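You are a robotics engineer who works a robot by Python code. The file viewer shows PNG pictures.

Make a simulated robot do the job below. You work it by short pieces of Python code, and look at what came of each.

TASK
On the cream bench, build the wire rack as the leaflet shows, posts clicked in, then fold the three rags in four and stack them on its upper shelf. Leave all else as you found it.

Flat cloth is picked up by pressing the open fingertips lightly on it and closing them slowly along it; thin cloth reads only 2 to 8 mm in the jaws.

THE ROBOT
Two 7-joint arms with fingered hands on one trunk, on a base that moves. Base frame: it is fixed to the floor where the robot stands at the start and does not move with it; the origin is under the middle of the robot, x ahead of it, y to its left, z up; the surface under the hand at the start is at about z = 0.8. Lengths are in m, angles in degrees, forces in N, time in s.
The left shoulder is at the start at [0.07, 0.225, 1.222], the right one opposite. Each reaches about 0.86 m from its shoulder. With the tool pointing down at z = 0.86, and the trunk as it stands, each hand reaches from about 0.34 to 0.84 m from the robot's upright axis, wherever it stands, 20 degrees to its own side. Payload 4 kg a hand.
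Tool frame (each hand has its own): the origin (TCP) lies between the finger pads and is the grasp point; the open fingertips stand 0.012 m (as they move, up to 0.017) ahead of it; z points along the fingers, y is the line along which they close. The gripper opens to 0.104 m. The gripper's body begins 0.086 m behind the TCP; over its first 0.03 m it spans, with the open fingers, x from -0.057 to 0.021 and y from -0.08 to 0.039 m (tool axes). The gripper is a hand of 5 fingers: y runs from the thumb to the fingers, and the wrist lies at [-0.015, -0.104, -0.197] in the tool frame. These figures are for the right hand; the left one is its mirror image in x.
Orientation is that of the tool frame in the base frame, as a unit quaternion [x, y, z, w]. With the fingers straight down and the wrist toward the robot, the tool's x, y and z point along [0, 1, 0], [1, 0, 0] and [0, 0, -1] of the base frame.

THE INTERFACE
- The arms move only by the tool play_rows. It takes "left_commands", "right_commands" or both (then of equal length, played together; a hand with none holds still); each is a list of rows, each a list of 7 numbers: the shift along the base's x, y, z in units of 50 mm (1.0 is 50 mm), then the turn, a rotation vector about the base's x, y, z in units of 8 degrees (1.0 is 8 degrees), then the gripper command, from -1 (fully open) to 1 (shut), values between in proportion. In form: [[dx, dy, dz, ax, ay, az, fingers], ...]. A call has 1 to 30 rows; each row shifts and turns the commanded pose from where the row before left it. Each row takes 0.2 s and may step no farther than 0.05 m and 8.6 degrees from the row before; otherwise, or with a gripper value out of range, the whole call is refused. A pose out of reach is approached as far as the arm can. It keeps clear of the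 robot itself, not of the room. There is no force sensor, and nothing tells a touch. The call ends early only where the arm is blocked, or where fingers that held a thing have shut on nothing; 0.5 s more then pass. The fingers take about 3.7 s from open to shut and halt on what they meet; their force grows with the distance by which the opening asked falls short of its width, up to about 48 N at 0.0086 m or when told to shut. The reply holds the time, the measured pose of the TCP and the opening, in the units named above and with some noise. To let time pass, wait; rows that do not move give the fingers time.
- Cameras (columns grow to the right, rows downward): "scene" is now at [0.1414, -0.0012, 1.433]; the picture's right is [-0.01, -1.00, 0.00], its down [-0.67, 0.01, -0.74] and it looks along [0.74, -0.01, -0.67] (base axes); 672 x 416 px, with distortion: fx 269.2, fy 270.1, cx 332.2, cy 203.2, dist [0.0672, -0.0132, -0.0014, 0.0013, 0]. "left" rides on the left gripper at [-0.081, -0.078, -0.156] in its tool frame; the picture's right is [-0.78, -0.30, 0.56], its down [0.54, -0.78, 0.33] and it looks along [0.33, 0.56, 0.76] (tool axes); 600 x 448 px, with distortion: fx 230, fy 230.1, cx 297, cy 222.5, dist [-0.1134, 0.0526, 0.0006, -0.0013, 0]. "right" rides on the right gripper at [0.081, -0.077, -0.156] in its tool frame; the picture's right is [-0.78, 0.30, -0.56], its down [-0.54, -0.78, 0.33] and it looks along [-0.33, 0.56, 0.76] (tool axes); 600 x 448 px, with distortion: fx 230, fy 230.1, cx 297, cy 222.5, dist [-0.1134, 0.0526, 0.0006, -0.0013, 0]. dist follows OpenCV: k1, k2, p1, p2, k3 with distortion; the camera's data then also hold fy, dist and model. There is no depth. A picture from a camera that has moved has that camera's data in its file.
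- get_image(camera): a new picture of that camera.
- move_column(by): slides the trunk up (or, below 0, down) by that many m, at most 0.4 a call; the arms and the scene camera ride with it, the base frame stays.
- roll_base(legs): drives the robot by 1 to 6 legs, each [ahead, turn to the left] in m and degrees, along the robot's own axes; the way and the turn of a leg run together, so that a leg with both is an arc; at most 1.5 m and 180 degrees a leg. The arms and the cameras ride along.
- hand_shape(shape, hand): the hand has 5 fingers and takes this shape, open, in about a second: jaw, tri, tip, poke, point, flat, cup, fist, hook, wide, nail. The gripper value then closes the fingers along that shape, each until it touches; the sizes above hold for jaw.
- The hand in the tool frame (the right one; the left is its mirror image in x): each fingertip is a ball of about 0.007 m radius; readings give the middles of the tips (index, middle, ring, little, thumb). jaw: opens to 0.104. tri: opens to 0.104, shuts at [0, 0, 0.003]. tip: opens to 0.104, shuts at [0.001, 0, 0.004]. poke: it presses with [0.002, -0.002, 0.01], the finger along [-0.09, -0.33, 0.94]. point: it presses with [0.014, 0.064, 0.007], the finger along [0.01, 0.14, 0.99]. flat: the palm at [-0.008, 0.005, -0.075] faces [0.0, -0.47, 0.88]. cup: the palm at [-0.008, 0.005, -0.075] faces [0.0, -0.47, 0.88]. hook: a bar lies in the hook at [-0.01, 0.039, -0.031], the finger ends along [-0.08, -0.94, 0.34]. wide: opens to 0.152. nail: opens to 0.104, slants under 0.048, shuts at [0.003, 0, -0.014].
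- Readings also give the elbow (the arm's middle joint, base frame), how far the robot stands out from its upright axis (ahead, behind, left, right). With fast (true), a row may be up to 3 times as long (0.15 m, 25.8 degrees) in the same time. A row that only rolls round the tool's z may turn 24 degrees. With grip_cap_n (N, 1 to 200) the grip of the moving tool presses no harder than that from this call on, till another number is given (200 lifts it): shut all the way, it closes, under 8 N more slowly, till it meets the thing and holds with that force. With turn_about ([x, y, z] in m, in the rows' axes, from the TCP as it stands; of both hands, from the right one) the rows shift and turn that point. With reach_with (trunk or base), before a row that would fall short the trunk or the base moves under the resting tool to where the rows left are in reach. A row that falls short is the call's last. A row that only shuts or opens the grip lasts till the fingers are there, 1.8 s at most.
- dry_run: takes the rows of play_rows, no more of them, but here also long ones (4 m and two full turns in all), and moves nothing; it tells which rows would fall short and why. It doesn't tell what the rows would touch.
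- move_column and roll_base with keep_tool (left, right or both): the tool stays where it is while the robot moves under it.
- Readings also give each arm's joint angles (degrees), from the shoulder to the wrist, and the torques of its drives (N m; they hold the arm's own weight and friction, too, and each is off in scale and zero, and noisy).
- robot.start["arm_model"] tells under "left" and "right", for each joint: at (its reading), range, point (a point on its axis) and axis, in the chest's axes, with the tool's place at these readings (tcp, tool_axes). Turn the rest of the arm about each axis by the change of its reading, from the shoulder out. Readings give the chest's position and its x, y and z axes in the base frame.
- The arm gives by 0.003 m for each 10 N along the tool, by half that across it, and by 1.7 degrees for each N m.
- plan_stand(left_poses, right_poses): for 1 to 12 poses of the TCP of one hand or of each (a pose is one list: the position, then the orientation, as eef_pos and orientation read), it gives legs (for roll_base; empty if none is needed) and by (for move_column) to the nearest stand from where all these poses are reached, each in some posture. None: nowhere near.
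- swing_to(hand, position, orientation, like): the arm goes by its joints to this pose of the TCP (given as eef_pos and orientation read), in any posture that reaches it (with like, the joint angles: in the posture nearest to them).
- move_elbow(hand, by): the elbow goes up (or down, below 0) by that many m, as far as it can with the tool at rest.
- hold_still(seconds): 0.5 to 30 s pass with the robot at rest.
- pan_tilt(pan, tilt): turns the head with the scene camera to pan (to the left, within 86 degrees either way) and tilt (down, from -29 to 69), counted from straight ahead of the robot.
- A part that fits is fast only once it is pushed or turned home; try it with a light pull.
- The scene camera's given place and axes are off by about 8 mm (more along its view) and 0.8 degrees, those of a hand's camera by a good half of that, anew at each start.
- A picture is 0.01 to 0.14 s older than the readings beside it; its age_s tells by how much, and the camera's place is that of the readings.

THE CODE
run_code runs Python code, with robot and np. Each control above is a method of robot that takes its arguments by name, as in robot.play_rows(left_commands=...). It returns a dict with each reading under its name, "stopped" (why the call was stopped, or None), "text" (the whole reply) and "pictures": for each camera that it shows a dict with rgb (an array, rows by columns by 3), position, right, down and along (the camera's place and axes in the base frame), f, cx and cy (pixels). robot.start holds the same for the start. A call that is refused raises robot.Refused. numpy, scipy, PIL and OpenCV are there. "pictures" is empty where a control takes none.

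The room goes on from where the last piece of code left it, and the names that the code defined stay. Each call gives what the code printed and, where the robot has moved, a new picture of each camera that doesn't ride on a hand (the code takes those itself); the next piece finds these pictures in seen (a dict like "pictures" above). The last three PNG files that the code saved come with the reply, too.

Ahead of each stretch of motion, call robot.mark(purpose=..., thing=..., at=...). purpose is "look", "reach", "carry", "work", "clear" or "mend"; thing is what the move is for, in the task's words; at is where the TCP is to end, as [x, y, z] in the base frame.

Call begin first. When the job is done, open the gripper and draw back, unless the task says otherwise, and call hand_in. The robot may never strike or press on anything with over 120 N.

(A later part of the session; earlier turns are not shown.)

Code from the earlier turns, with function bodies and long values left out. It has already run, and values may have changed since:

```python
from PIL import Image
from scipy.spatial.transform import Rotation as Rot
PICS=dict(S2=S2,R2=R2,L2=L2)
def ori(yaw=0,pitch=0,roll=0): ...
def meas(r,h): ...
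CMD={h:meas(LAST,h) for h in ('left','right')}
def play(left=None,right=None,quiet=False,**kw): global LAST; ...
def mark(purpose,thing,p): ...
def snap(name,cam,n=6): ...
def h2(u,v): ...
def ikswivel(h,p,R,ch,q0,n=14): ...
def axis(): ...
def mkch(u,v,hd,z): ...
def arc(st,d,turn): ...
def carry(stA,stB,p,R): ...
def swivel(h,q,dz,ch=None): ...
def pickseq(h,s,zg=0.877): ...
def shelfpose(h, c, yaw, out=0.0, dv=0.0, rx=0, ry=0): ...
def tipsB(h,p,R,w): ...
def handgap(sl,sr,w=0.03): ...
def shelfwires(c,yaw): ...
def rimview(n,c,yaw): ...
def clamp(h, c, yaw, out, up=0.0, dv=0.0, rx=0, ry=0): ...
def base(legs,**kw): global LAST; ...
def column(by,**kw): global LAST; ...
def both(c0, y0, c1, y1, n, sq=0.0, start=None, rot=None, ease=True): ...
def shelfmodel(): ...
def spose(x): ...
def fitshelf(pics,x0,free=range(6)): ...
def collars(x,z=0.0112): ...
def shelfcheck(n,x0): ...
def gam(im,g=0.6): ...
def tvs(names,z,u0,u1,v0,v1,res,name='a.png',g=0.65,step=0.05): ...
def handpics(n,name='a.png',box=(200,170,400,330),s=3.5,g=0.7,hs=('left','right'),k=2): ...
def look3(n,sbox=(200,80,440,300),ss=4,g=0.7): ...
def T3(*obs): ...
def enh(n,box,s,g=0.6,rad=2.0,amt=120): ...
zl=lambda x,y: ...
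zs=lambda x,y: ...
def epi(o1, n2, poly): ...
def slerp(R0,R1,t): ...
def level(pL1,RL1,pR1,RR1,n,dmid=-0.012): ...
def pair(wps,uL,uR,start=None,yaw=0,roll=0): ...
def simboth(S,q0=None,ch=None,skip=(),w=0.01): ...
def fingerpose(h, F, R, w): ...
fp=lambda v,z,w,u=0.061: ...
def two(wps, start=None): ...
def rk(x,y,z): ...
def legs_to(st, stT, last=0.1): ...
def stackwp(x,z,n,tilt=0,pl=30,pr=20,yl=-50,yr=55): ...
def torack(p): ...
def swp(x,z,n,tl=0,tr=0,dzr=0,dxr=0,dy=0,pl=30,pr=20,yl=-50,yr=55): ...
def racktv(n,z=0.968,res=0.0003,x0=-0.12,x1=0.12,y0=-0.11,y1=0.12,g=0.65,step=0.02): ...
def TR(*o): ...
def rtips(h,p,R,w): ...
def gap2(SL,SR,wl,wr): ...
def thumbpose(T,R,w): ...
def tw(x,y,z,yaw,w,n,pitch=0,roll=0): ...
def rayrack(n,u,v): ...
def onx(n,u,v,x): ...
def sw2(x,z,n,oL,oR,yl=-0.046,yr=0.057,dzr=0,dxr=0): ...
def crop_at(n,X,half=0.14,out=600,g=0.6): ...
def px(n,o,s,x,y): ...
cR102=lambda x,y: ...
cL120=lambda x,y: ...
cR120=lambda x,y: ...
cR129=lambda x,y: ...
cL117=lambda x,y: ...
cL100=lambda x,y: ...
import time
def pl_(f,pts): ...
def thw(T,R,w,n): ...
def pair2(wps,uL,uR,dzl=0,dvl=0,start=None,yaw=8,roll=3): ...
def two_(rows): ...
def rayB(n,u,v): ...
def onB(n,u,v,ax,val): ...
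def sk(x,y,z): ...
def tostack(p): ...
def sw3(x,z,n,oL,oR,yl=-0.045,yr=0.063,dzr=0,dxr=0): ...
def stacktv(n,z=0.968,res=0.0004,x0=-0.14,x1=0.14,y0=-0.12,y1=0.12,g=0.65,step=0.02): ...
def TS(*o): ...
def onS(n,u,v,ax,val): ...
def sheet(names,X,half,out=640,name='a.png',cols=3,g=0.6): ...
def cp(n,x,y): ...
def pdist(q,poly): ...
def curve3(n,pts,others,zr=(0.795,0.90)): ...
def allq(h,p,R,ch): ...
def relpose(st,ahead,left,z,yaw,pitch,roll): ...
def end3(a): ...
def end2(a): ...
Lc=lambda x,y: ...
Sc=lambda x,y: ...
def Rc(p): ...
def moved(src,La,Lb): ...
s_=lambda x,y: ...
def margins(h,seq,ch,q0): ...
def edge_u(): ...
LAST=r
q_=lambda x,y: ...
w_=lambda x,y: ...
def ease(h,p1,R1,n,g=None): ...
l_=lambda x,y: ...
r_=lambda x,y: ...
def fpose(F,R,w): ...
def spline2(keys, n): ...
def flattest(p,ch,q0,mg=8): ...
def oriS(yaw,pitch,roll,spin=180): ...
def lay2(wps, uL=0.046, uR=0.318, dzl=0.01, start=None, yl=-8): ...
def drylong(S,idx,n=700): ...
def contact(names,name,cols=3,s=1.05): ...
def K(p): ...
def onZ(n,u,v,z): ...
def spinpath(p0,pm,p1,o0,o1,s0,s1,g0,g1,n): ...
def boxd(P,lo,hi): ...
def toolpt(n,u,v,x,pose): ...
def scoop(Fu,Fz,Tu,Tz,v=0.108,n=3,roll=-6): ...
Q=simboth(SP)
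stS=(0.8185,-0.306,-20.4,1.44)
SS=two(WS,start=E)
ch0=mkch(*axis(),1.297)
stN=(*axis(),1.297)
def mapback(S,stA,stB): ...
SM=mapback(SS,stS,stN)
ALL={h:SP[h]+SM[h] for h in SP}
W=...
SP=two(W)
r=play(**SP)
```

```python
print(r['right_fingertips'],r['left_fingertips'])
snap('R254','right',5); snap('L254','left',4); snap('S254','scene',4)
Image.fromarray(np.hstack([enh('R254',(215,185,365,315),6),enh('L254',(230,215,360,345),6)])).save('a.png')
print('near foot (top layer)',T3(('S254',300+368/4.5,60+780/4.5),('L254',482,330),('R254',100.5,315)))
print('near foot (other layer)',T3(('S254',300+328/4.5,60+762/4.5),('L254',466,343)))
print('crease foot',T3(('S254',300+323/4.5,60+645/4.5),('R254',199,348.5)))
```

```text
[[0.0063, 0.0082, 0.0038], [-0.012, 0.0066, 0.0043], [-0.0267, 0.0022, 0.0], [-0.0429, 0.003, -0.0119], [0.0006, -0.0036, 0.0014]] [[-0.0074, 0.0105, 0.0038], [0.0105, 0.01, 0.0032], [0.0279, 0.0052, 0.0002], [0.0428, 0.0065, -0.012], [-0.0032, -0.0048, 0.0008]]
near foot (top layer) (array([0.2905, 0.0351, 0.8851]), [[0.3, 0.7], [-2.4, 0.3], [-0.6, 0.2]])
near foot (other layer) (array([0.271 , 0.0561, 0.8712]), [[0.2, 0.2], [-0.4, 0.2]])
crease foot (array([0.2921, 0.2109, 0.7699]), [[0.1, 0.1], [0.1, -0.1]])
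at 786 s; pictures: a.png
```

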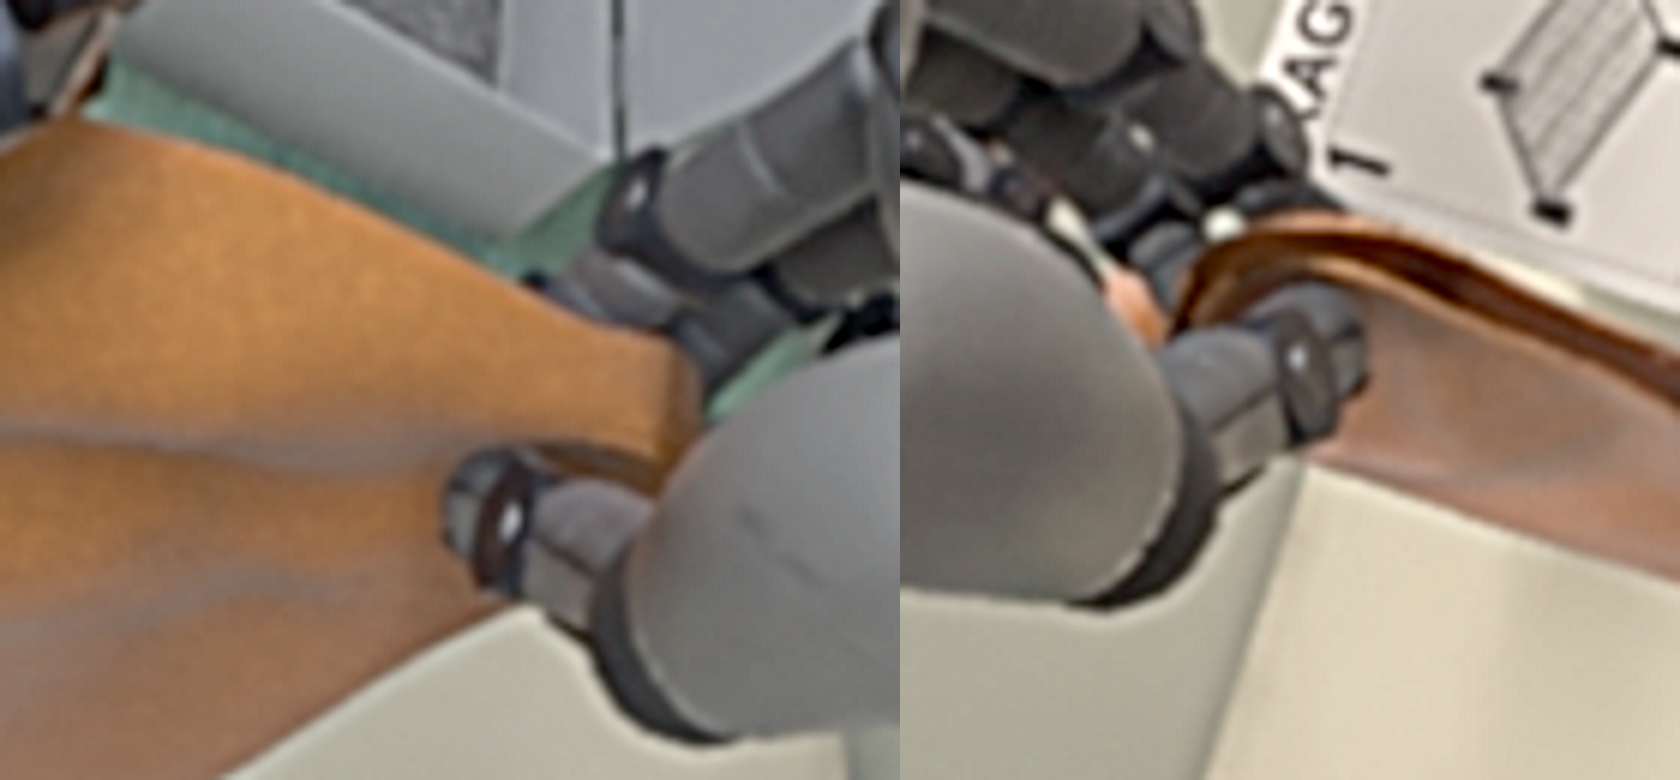

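```python
print(onZ('R254',199,348.5,0.875))
st=axis(); stS=(0.8185,-0.306,-20.4)
legs=legs_to(np.array(st[:3]),stS,0.15); print(np.round(legs,3))
s=np.array(st[:3]); pts=[]
for d,a in legs:
    for t in np.linspace(0,1,7)[1:]:
        s2=arc(s,d*t,a*t); pts.append([carry((*st,1.297),(*s2,1.44),p,Rot.identity())[0].round(2).tolist() for p in ([0.28,0.19,0.875],[0.28,0.035,0.875])]+[np.round(s2,2).tolist()])
    s=arc(s,d,a)
for p in pts: print(p)
```

```text
[0.3076 0.1817 0.875 ]
[[  0.    -87.049]
 [  0.538   0.   ]
 [  0.15   65.949]]
[[0.43, 0.14, 1.02], [0.39, -0.01, 1.02], [0.17, -0.42, -13.81]]
[[0.56, 0.06, 1.02], [0.49, -0.08, 1.02], [0.17, -0.42, -28.32]]
[[0.67, -0.06, 1.02], [0.57, -0.17, 1.02], [0.17, -0.42, -42.82]]
[[0.75, -0.19, 1.02], [0.62, -0.28, 1.02], [0.17, -0.42, -57.33]]
[[0.79, -0.35, 1.02], [0.64, -0.39, 1.02], [0.17, -0.42, -71.84]]
[[0.79, -0.5, 1.02], [0.63, -0.51, 1.02], [0.17, -0.42, -86.35]]
[[0.88, -0.5, 1.02], [0.72, -0.51, 1.02], [0.26, -0.42, -86.35]]
[[0.97, -0.49, 1.02], [0.81, -0.5, 1.02], [0.35, -0.41, -86.35]]
[[1.06, -0.49, 1.02], [0.9, -0.5, 1.02], [0.44, -0.41, -86.35]]
[[1.15, -0.48, 1.02], [0.99, -0.49, 1.02], [0.53, -0.4, -86.35]]
[[1.24, -0.48, 1.02], [1.08, -0.48, 1.02], [0.62, -0.4, -86.35]]
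[[1.32, -0.47, 1.02], [1.17, -0.48, 1.02], [0.7, -0.39, -86.35]]
[[1.35, -0.35, 1.02], [1.2, -0.38, 1.02], [0.73, -0.39, -75.36]]
[[1.36, -0.22, 1.02], [1.22, -0.29, 1.02], [0.75, -0.38, -64.37]]
[[1.34, -0.1, 1.02], [1.21, -0.19, 1.02], [0.77, -0.37, -53.37]]
[[1.29, 0.02, 1.02], [1.19, -0.09, 1.02], [0.79, -0.35, -42.38]]
[[1.23, 0.13, 1.02], [1.15, 0.0, 1.02], [0.81, -0.33, -31.39]]
[[1.14, 0.23, 1.02], [1.09, 0.08, 1.02], [0.82, -0.31, -20.4]]
at 786 s; pictures: none, as the robot has not moved
```

```python
mark('carry','orange rag',sk(0.11,0.005,1.30))
r=column(0.143); r=base(legs); print(axis())
time.sleep(2)
for h in CMD: print(h,tostack(CMD[h][0]).round(4),tostack(meas(LAST,h)[0]).round(4))
look3(255,(240,90,440,290),4.5)
```

```text
t 788.5 stopped None
left B [0.2761 0.0548 1.3016] w 0.0065 q [51.1, 5.8, -54.2, 120.0, 19.8, -84.6, 16.8] elb [-0.0759 -0.0932  1.243 ]
right B [0.2753 0.1658 1.3016] w 0.0008 q [77.0, 39.4, -63.0, 81.3, 109.5, -69.4, -43.6] elb [ 0.5871 -0.0926  1.389 ]
base [ 0.1681 -0.4249] hd 0.7000000000000028 chest z 1.4405
t 798.7 stopped None
left B [1.0771 0.1272 1.3023] w 0.0061 q [51.1, 5.8, -54.1, 120.1, 19.9, -84.6, 16.7] elb [0.6961 0.0979 1.243 ]
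right B [1.1118 0.2333 1.3022] w 0.0004 q [76.9, 39.3, -62.8, 81.2, 109.4, -69.6, -43.5] elb [ 1.3263 -0.1082  1.389 ]
base [ 0.8247 -0.2942] hd -18.099999999999998 chest z 1.4405
(np.float64(0.8246671523465391), np.float64(-0.29421206270418304), np.float64(-18.099999999999998))
left [ 0.0907 -0.0331  1.3032] [ 0.0914 -0.0337  1.3023]
right [0.0865 0.0778 1.3032] [0.0869 0.0778 1.3022]
at 801 s; pictures: scene, s.png, l.png, r.png
```

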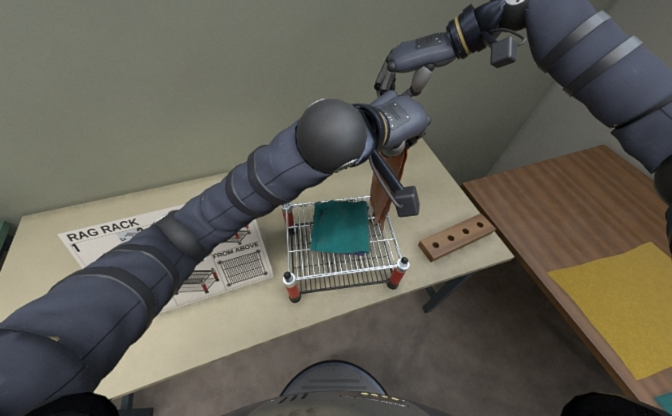

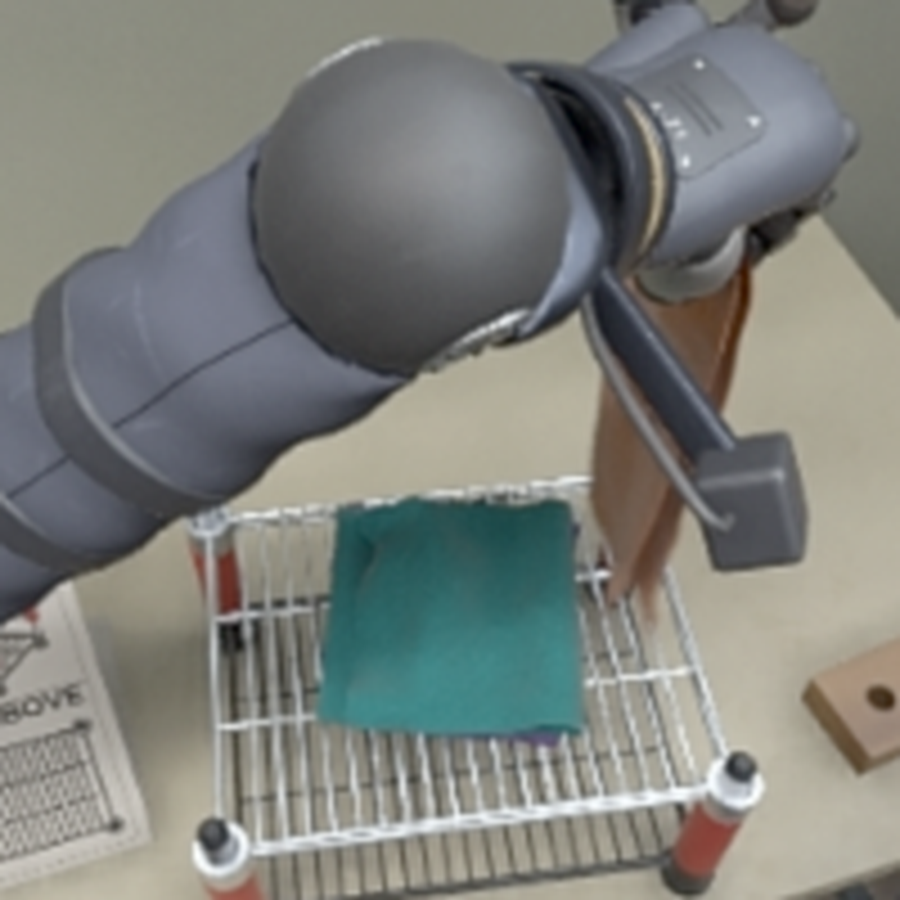

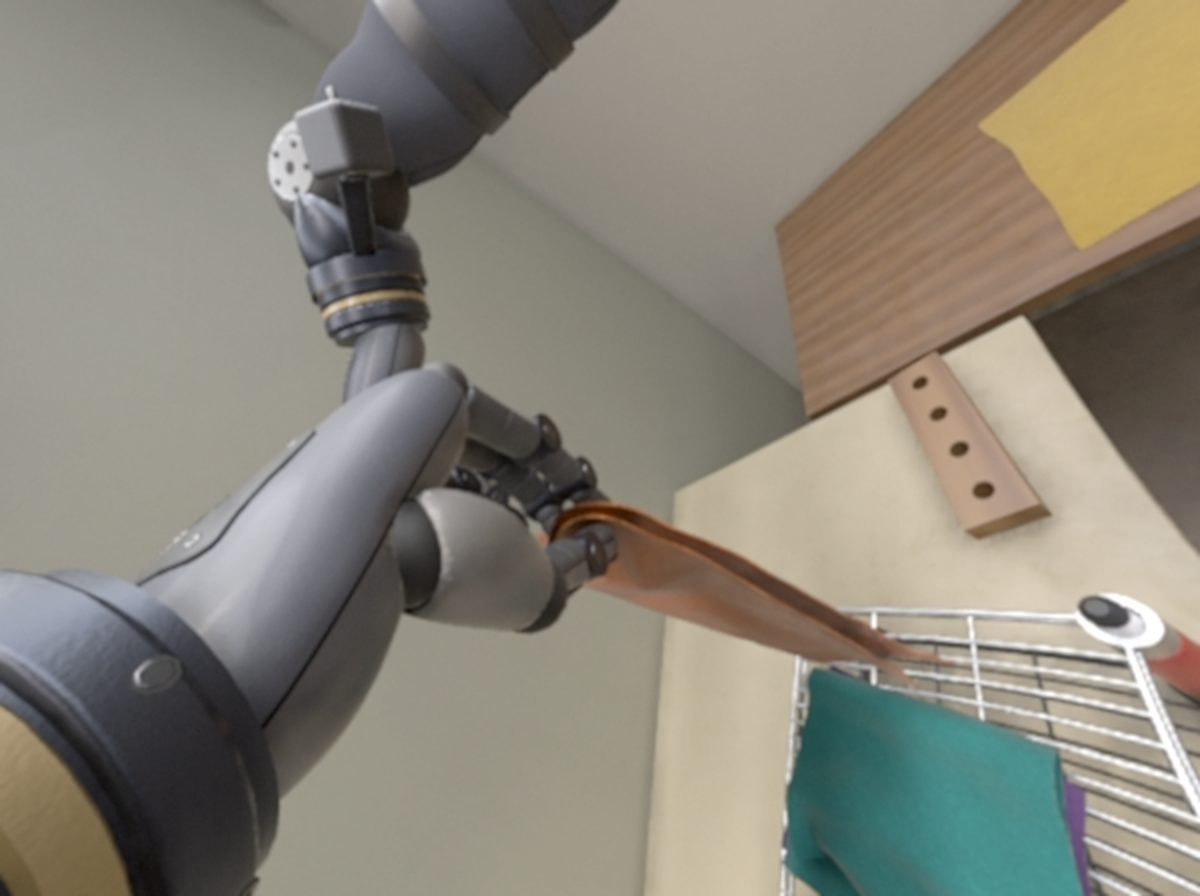

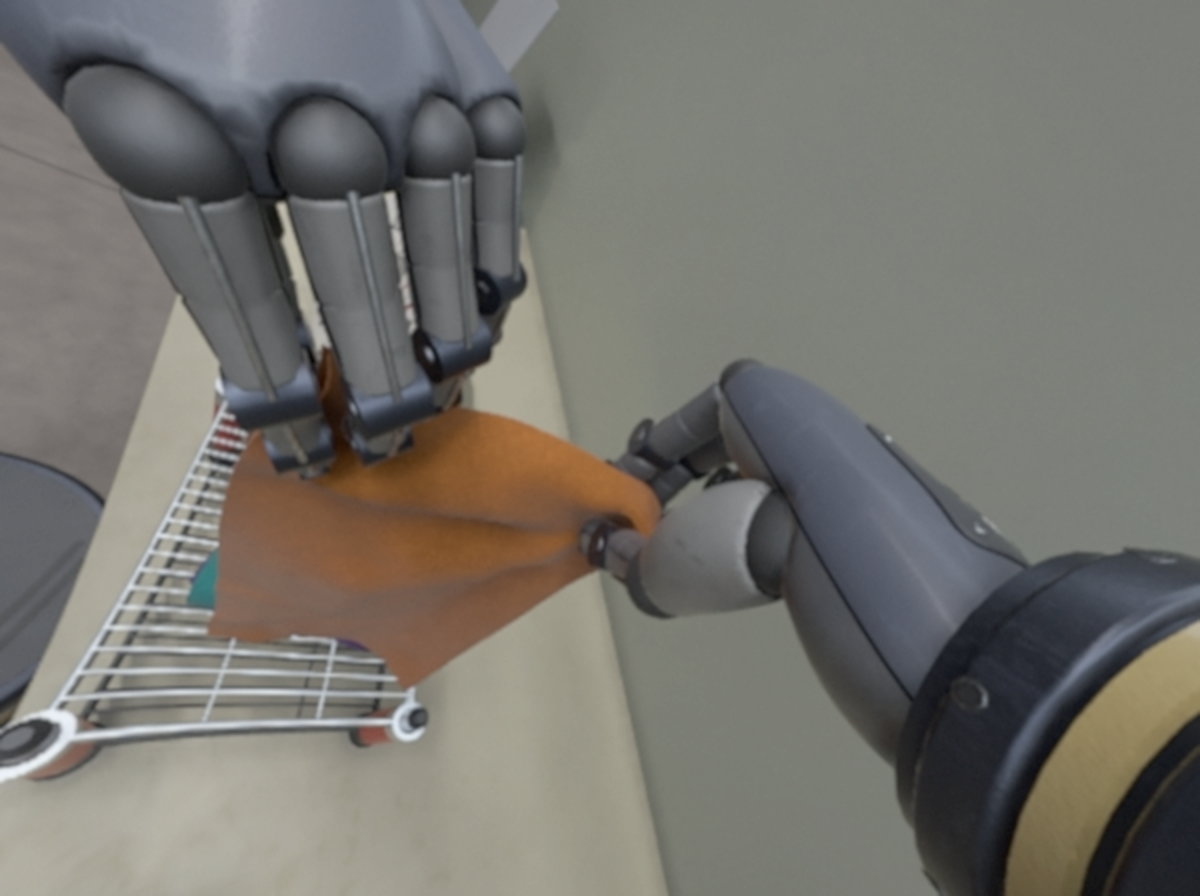

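```python
time.sleep(2)
snap('S256','scene',6); snap('L256','left',4); snap('R256','right',4)
Image.fromarray(np.hstack([enh('S256',(300,170,420,270),8),enh('L256',(390,290,500,390),8)])).save('a.png')
Image.fromarray(enh('R256',(80,240,240,380),7)).save('b.png')
```

```text
at 801 s; pictures: a.png, b.png
```

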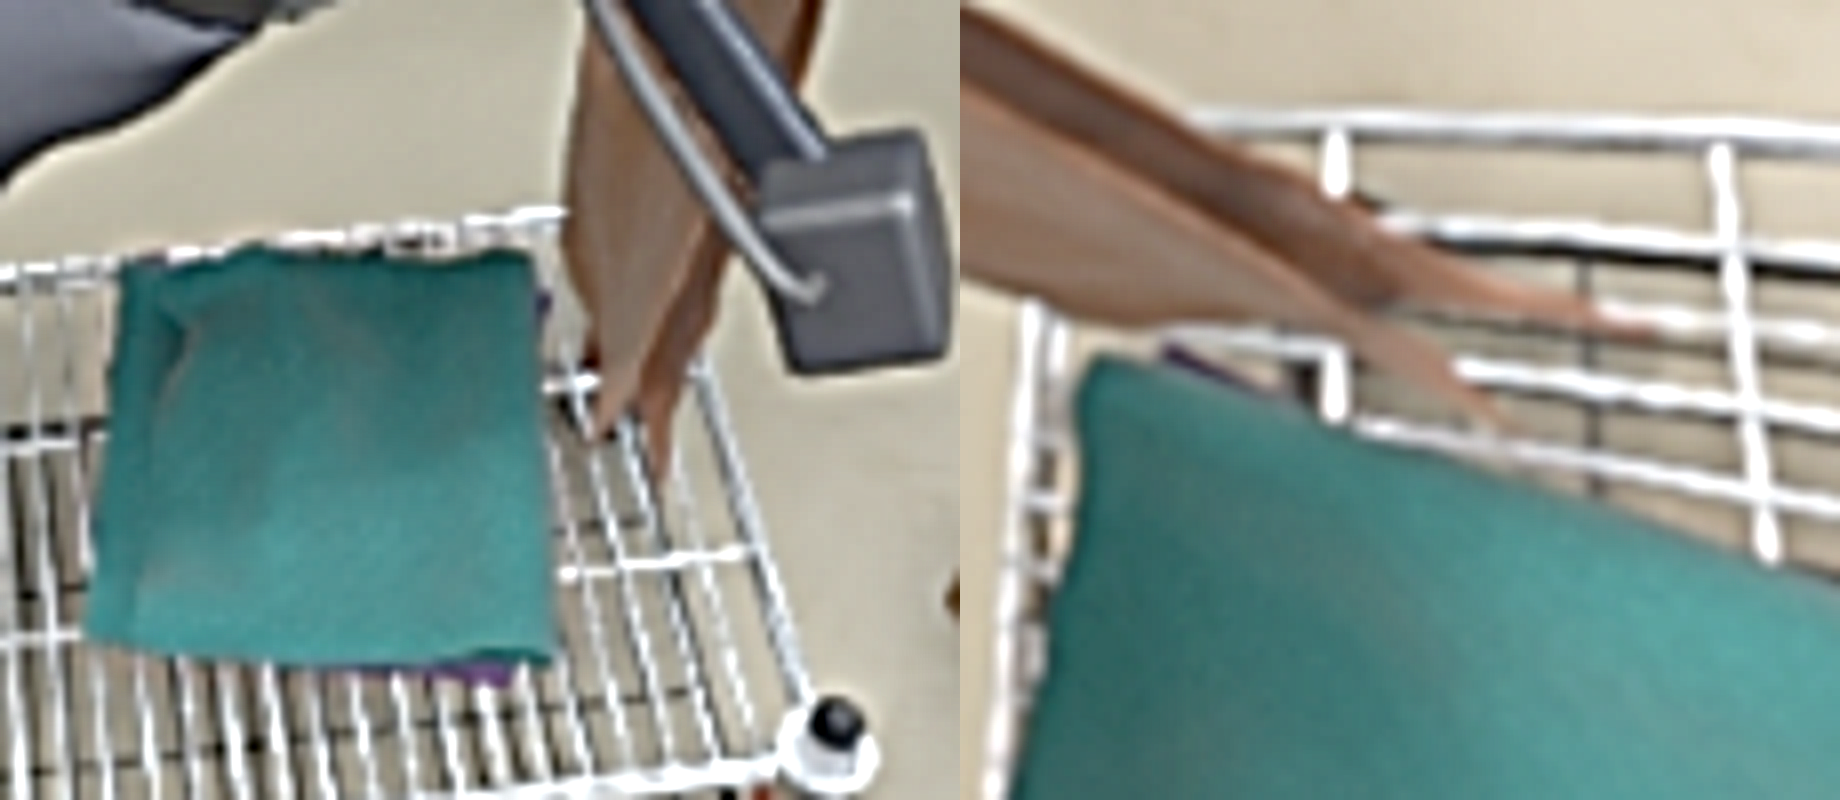

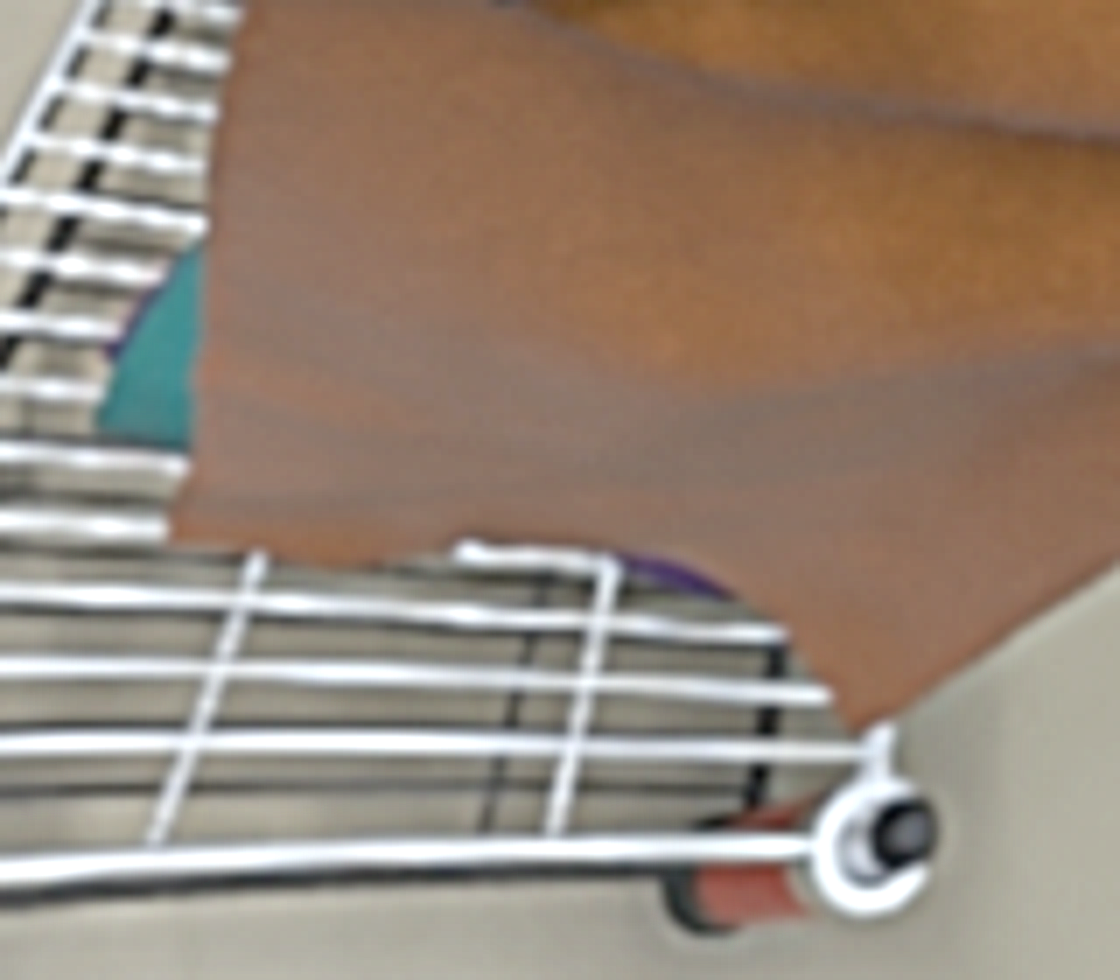

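```python
sS=lambda x,y:('S256',300+x/8,170+y/8); sL=lambda x,y:('L256',390+(x-960)/8,290+y/8); sR=lambda x,y:('R256',80+x/7,240+y/7)
print('foot +x layer',TS(sS(660,492),sL(1665,332),sR(168,540)))
print('foot -x layer',TS(sS(590,440),sL(1505,430)))
for z in (1.015,1.025): print('crease foot',onS(*sR(860,735),2,z))
print('teal near right',TS(sS(553,660),sR(95,430),('L256',529.5,376)))
print('teal far right',TS(sS(528,253),sL(1090,360)))
print('post NR',TS(sS(838,715),('L256',549.5,304.5),('R256',12,370)))
Image.fromarray(np.hstack([stacktv('S256',0.975),stacktv('L256',0.975)])).save('a.png')
```

```text
foot +x layer (array([ 0.1063, -0.0469,  1.0274]), [[-0.5, 1.1], [-3.0, -2.4], [-0.3, -0.5]])
foot -x layer (array([ 0.081 , -0.047 ,  1.0637]), [[-0.0, -0.0], [0.0, -0.0]])
crease foot [0.111 0.101 1.015]
crease foot [0.112 0.098 1.025]
teal near right (array([ 0.0777, -0.0755,  0.9659]), [[-0.6, 0.3], [-0.7, -0.0], [-2.4, -2.2]])
teal far right (array([0.0696, 0.0543, 1.0189]), [[0.0, 0.1], [-0.1, -0.0]])
post NR (array([ 0.1654, -0.0973,  0.9811]), [[-0.9, 0.3], [-2.3, -1.5], [-2.5, 1.1]])
at 801 s; pictures: a.png
```

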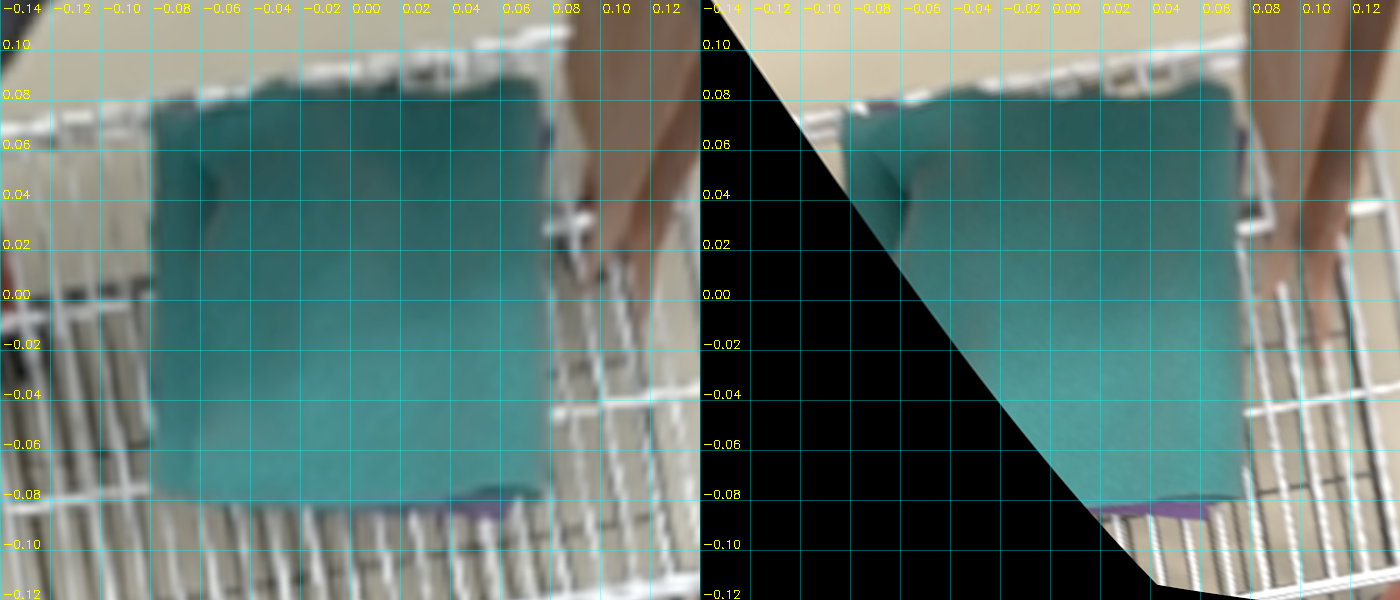

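```python
Y=dict(yl=-0.058,yr=0.054)
WS=[sw3(0.098,1.272,3,(-57,22,17),(80,12,0),dxr=-0.005,**Y),sw3(0.094,1.254,2,(-58,22,17),(80,12,0),dxr=-0.005,**Y),sw3(0.055,1.252,3,(-60,20,16),(80,12,0),dxr=-0.004,**Y),sw3(0.02,1.229,3,(-62,18,16),(80,12,0),dxr=-0.002,**Y)]
S=two(WS); Q=simboth(S); print(min(gap2(S['left'],S['right'],0.006,0.003)))
mark('carry','orange rag',sk(-0.083,0.0,1.113))
play(**S); time.sleep(0.7)
look3(257)
X=sk(0.05,0.0,0.99)
Image.fromarray(np.hstack([crop_at(n,X,0.13,660) for n in ('S257','L257','R257')])).save('a.png')
```

```text
q end [ 42.  24. -52. 127.  33. -72.   7.] max step 3.0 min margin 17.0 joint 4 err 0.0 elbow [0.58 0.08 1.22]
arm clearance {}
clearance (m,row,sphere of 84): {} q end 
q end [ 71.  35. -68.  88. 100. -57. -35.] max step 3.0 min margin 47.0 joint 6 err 0.0 elbow [ 1.31 -0.1   1.35]
arm clearance {}
clearance (m,row,sphere of 84): {} q end 
gap 0.052 11 11
(0.053, 55, 75)
t 803.9 stopped None
  left p [1.0017 0.1292 1.2278] err mm [-0.1 -0.1 -1.2] ypr [-82.3  18.2  16.1] w 0.0049 q [41.6, 23.8, -52.1, 127.5, 32.3, -71.9, 7.4]
  right p [1.0388 0.2354 1.2275] err mm [-0.2  0.5 -1.5] ypr [59.9 11.9 -0.2] w 0.0004 q [70.5, 35.3, -68.0, 88.2, 99.6, -57.2, -35.2]
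at 804 s; pictures: scene, l.png, r.png, a.png
```

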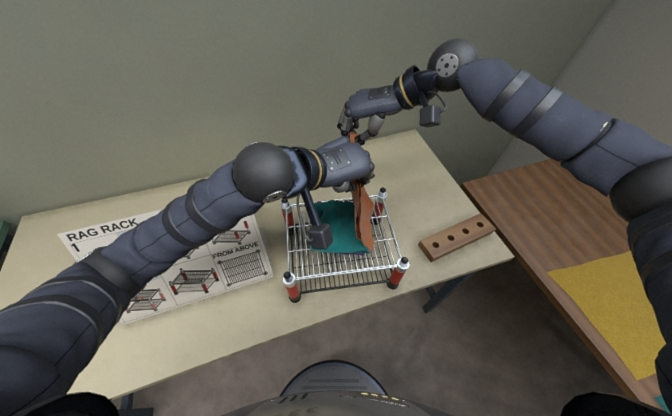

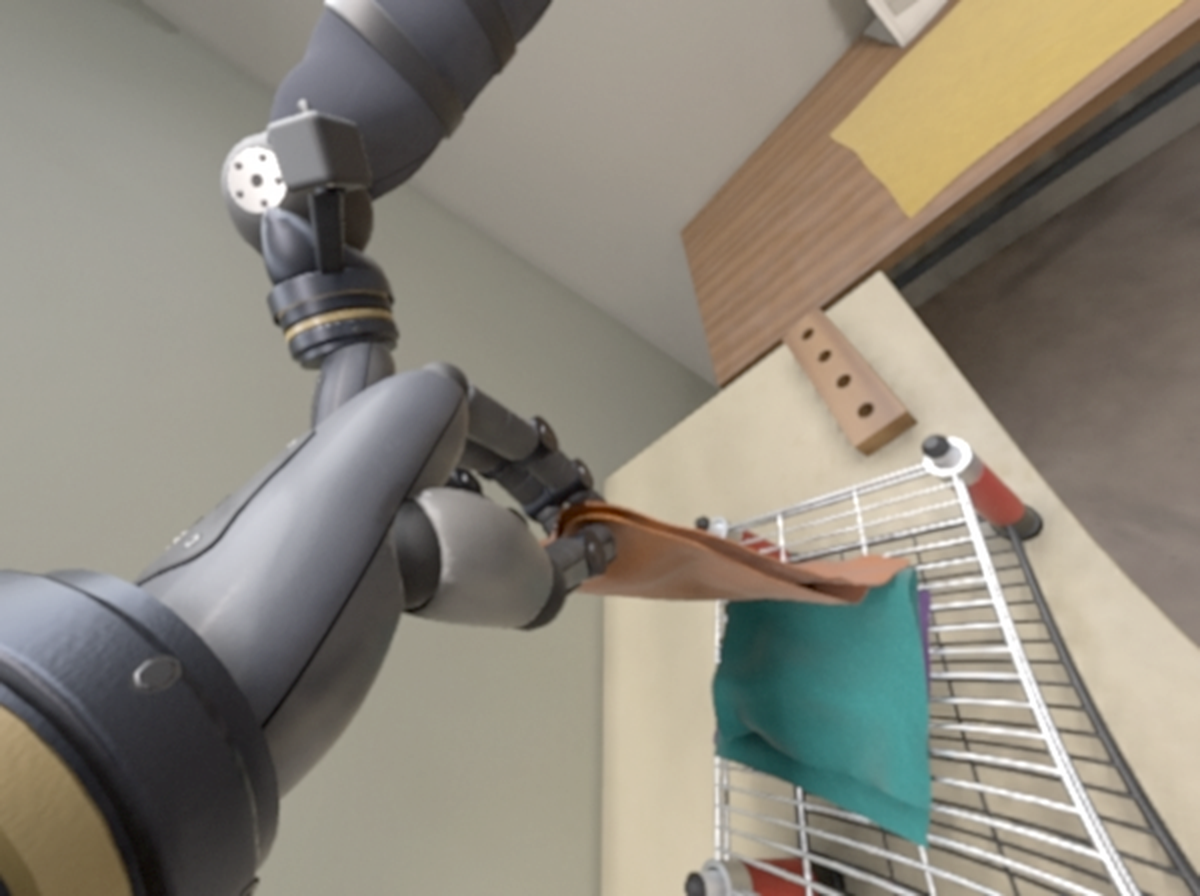

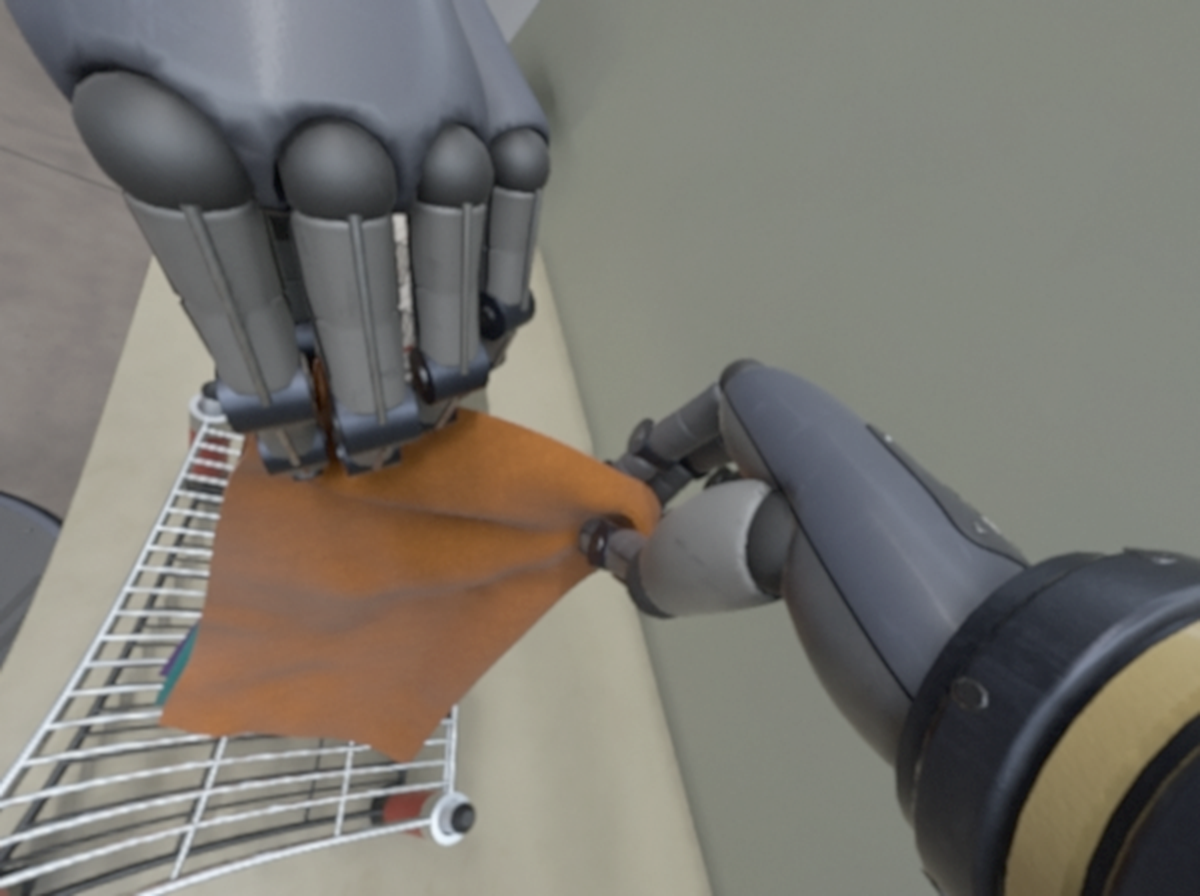

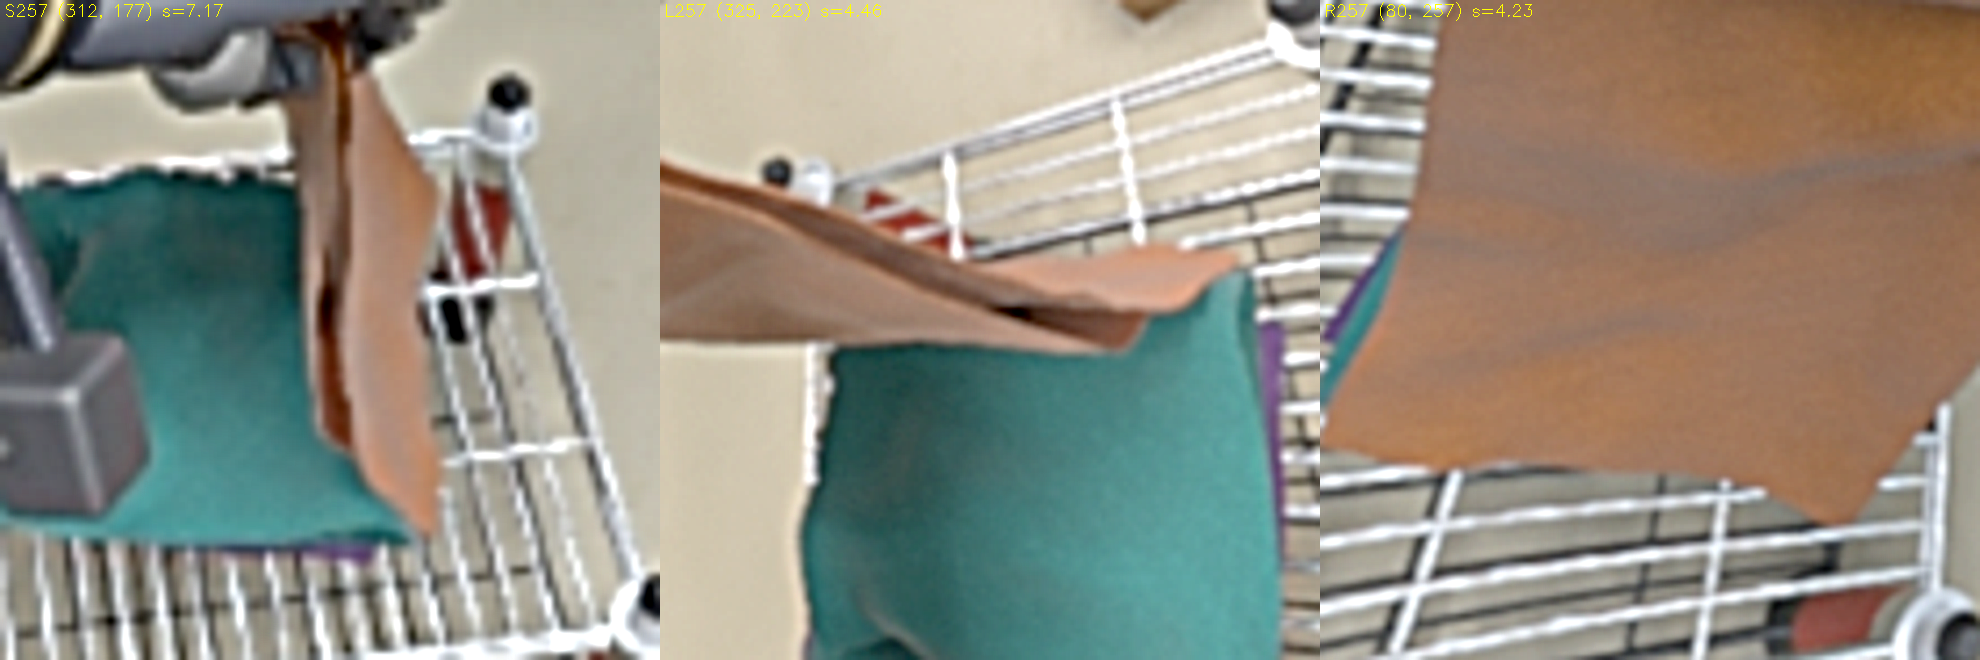

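```python
print('near',TS(('S257',312+433/7.17,177+540/7.17),('L257',325+(1243-660)/4.46,223+252/4.46),('R257',80,361)))
print('far',TS(('S257',312+438/7.17,177+198/7.17),('R257',203,381)))
WS=[sw3(-0.03,1.176,5,(-66,14,16),(80,14,0),dzr=0.003,dxr=-0.003,**Y),sw3(-0.082,1.114,5,(-70,8,15),(80,18,0),dzr=0.003,dxr=-0.003,**Y)]
S=two(WS); Q=simboth(S); print(min(gap2(S['left'],S['right'],0.006,0.003)))
```

```text
near (array([ 0.0869, -0.0694,  0.9567]), [[-0.9, -0.1], [-0.5, -0.3], [-2.2, 2.1]])
far (array([0.0955, 0.0805, 0.9689]), [[-0.4, -0.2], [-0.7, 0.9]])
q end [ 35.  42. -54. 120.  50. -55. -15.] max step 3.0 min margin 17.0 joint 4 err 0.0 elbow [0.48 0.05 1.24]
arm clearance {}
clearance (m,row,sphere of 84): {} q end 
q end [ 60.  21. -71.  76.  94. -42. -42.] max step 2.0 min margin 44.0 joint 2 err 0.0 elbow [ 1.24 -0.07  1.29]
arm clearance {}
clearance (m,row,sphere of 84): {} q end 
gap 0.043 10 10
(0.043, 55, 75)
at 804 s; pictures: none, as the robot has not moved
```

```python
play(**S); time.sleep(0.3)
look3(258)
X=sk(0.0,0.0,1.0)
Image.fromarray(np.hstack([crop_at(n,X,0.15,660) for n in ('S258','L258','R258')])).save('a.png')
Image.fromarray(np.hstack([stacktv('S258',0.980),stacktv('R258',0.980)])).save('l.png')
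```

```text
t 806.5 stopped None
  left p [0.9063 0.1659 1.1129] err mm [ 0.1  1.  -1.1] ypr [-90.7   8.   15.1] w 0.0023 q [34.9, 42.3, -53.9, 119.8, 49.6, -54.9, -15.4]
  right p [0.9413 0.272  1.115 ] err mm [-1.1  1.2 -2. ] ypr [59.7 18.  -0. ] w 0.0004 q [59.0, 20.9, -70.8, 75.8, 94.3, -42.6, -42.8]
at 807 s; pictures: scene, r.png, a.png, l.png
```

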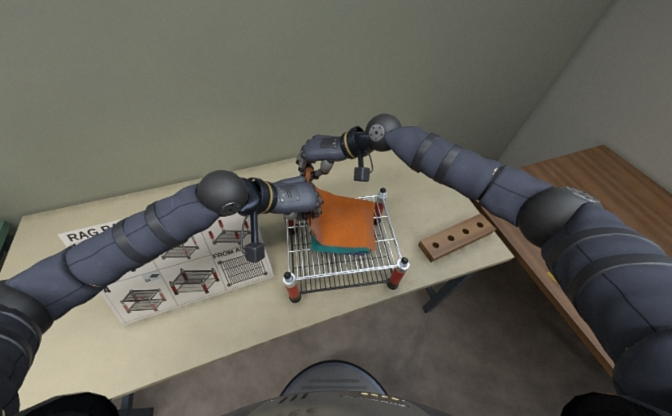

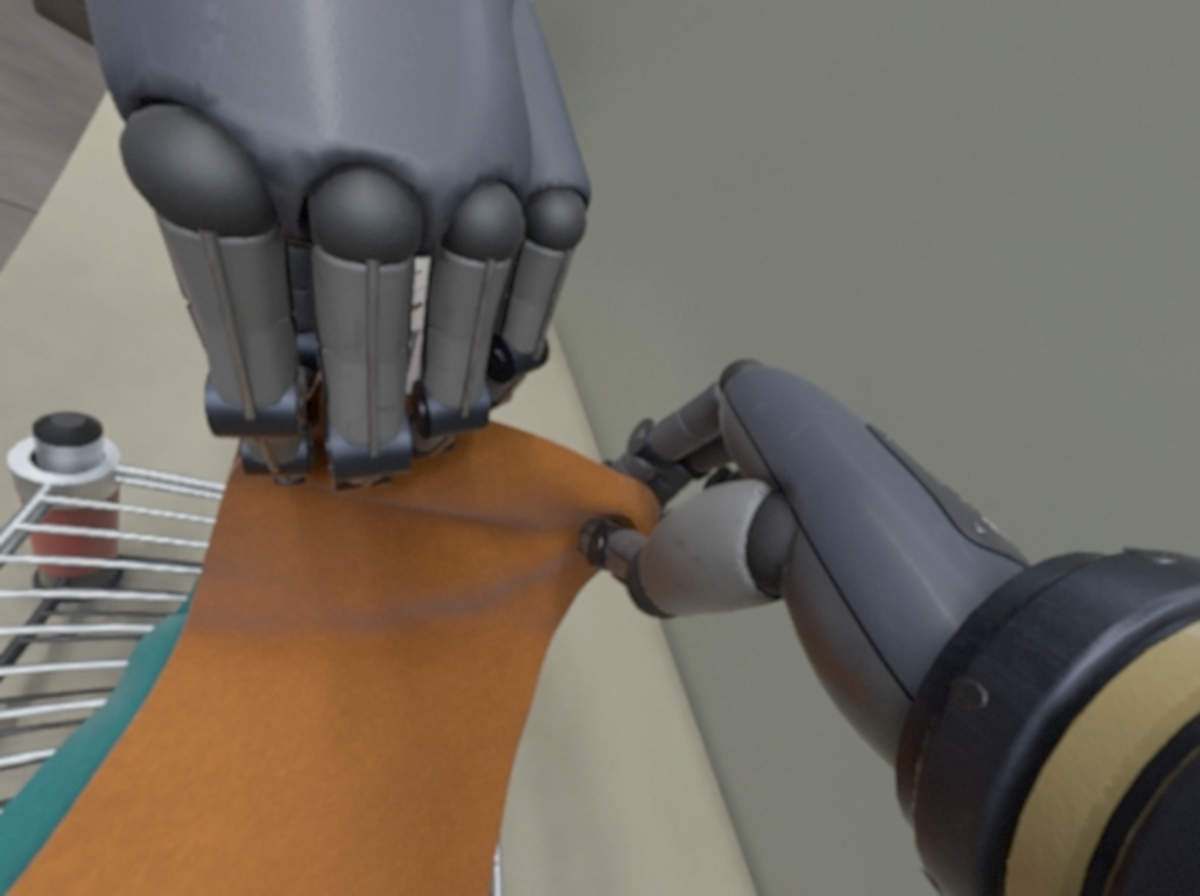

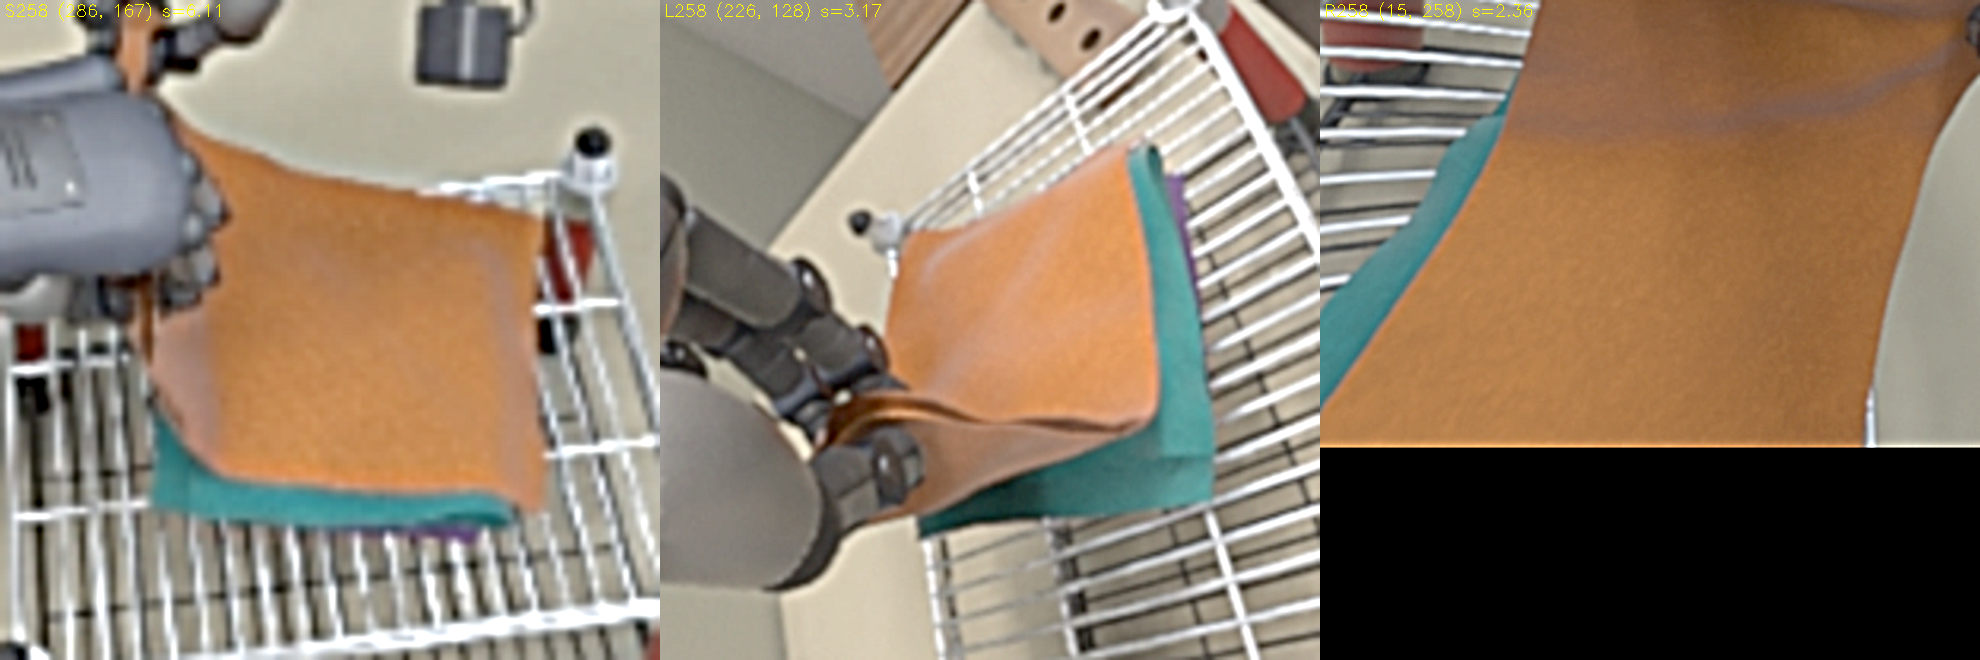

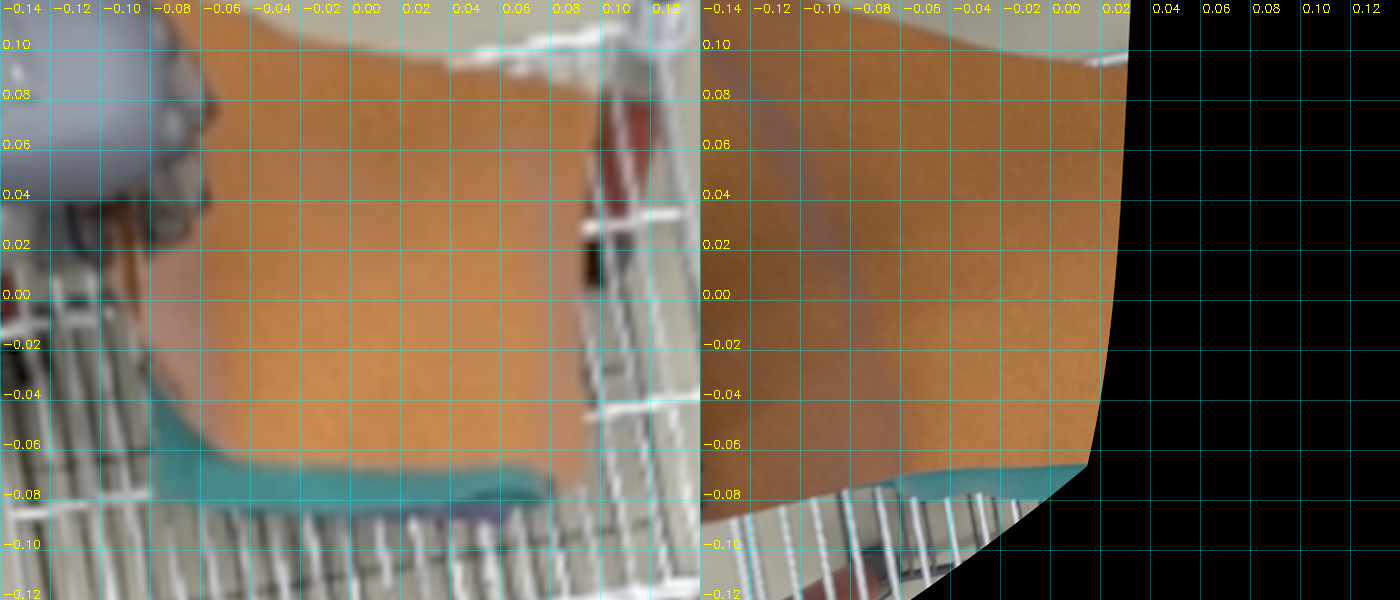

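```python
Y=dict(yl=-0.066,yr=0.046)
WS=[sw3(-0.118,1.112,5,(-72,6,15),(80,18,0),dzr=0.003,dxr=-0.003,**Y)]
S=two(WS); Q=simboth(S); print(min(gap2(S['left'],S['right'],0.006,0.003)))
play(**S); time.sleep(0.3)
look3(259)
X=sk(0.0,0.0,1.0)
Image.fromarray(np.hstack([crop_at(n,X,0.15,660) for n in ('S259','L259','R259')])).save('a.png')
Image.fromarray(np.hstack([stacktv('S259',0.980),stacktv('L259',0.980)])).save('l.png')
```

```text
q end [ 35.  49. -53. 121.  56. -54. -20.] max step 1.0 min margin 23.0 joint 4 err 0.0 elbow [0.45 0.05 1.26]
arm clearance {}
clearance (m,row,sphere of 84): {} q end 
q end [ 60.  17. -73.  75.  91. -41. -38.] max step 1.0 min margin 40.0 joint 2 err 0.0 elbow [ 1.22 -0.05  1.28]
arm clearance {}
clearance (m,row,sphere of 84): {} q end 
gap 0.041 5 5
(0.042, 55, 75)
t 808.1 stopped None
  left p [0.8694 0.1709 1.1113] err mm [-0.3  1.  -0.7] ypr [-92.4   6.   15.2] w 0.0023 q [34.7, 48.6, -53.1, 120.9, 56.2, -53.3, -20.8]
  right p [0.905  0.2768 1.1139] err mm [-0.8  0.9 -1.1] ypr [59.8 18.  -0.1] w 0.0004 q [59.5, 16.5, -72.4, 74.4, 90.4, -40.9, -38.5]
at 808 s; pictures: scene, r.png, a.png, l.png
```

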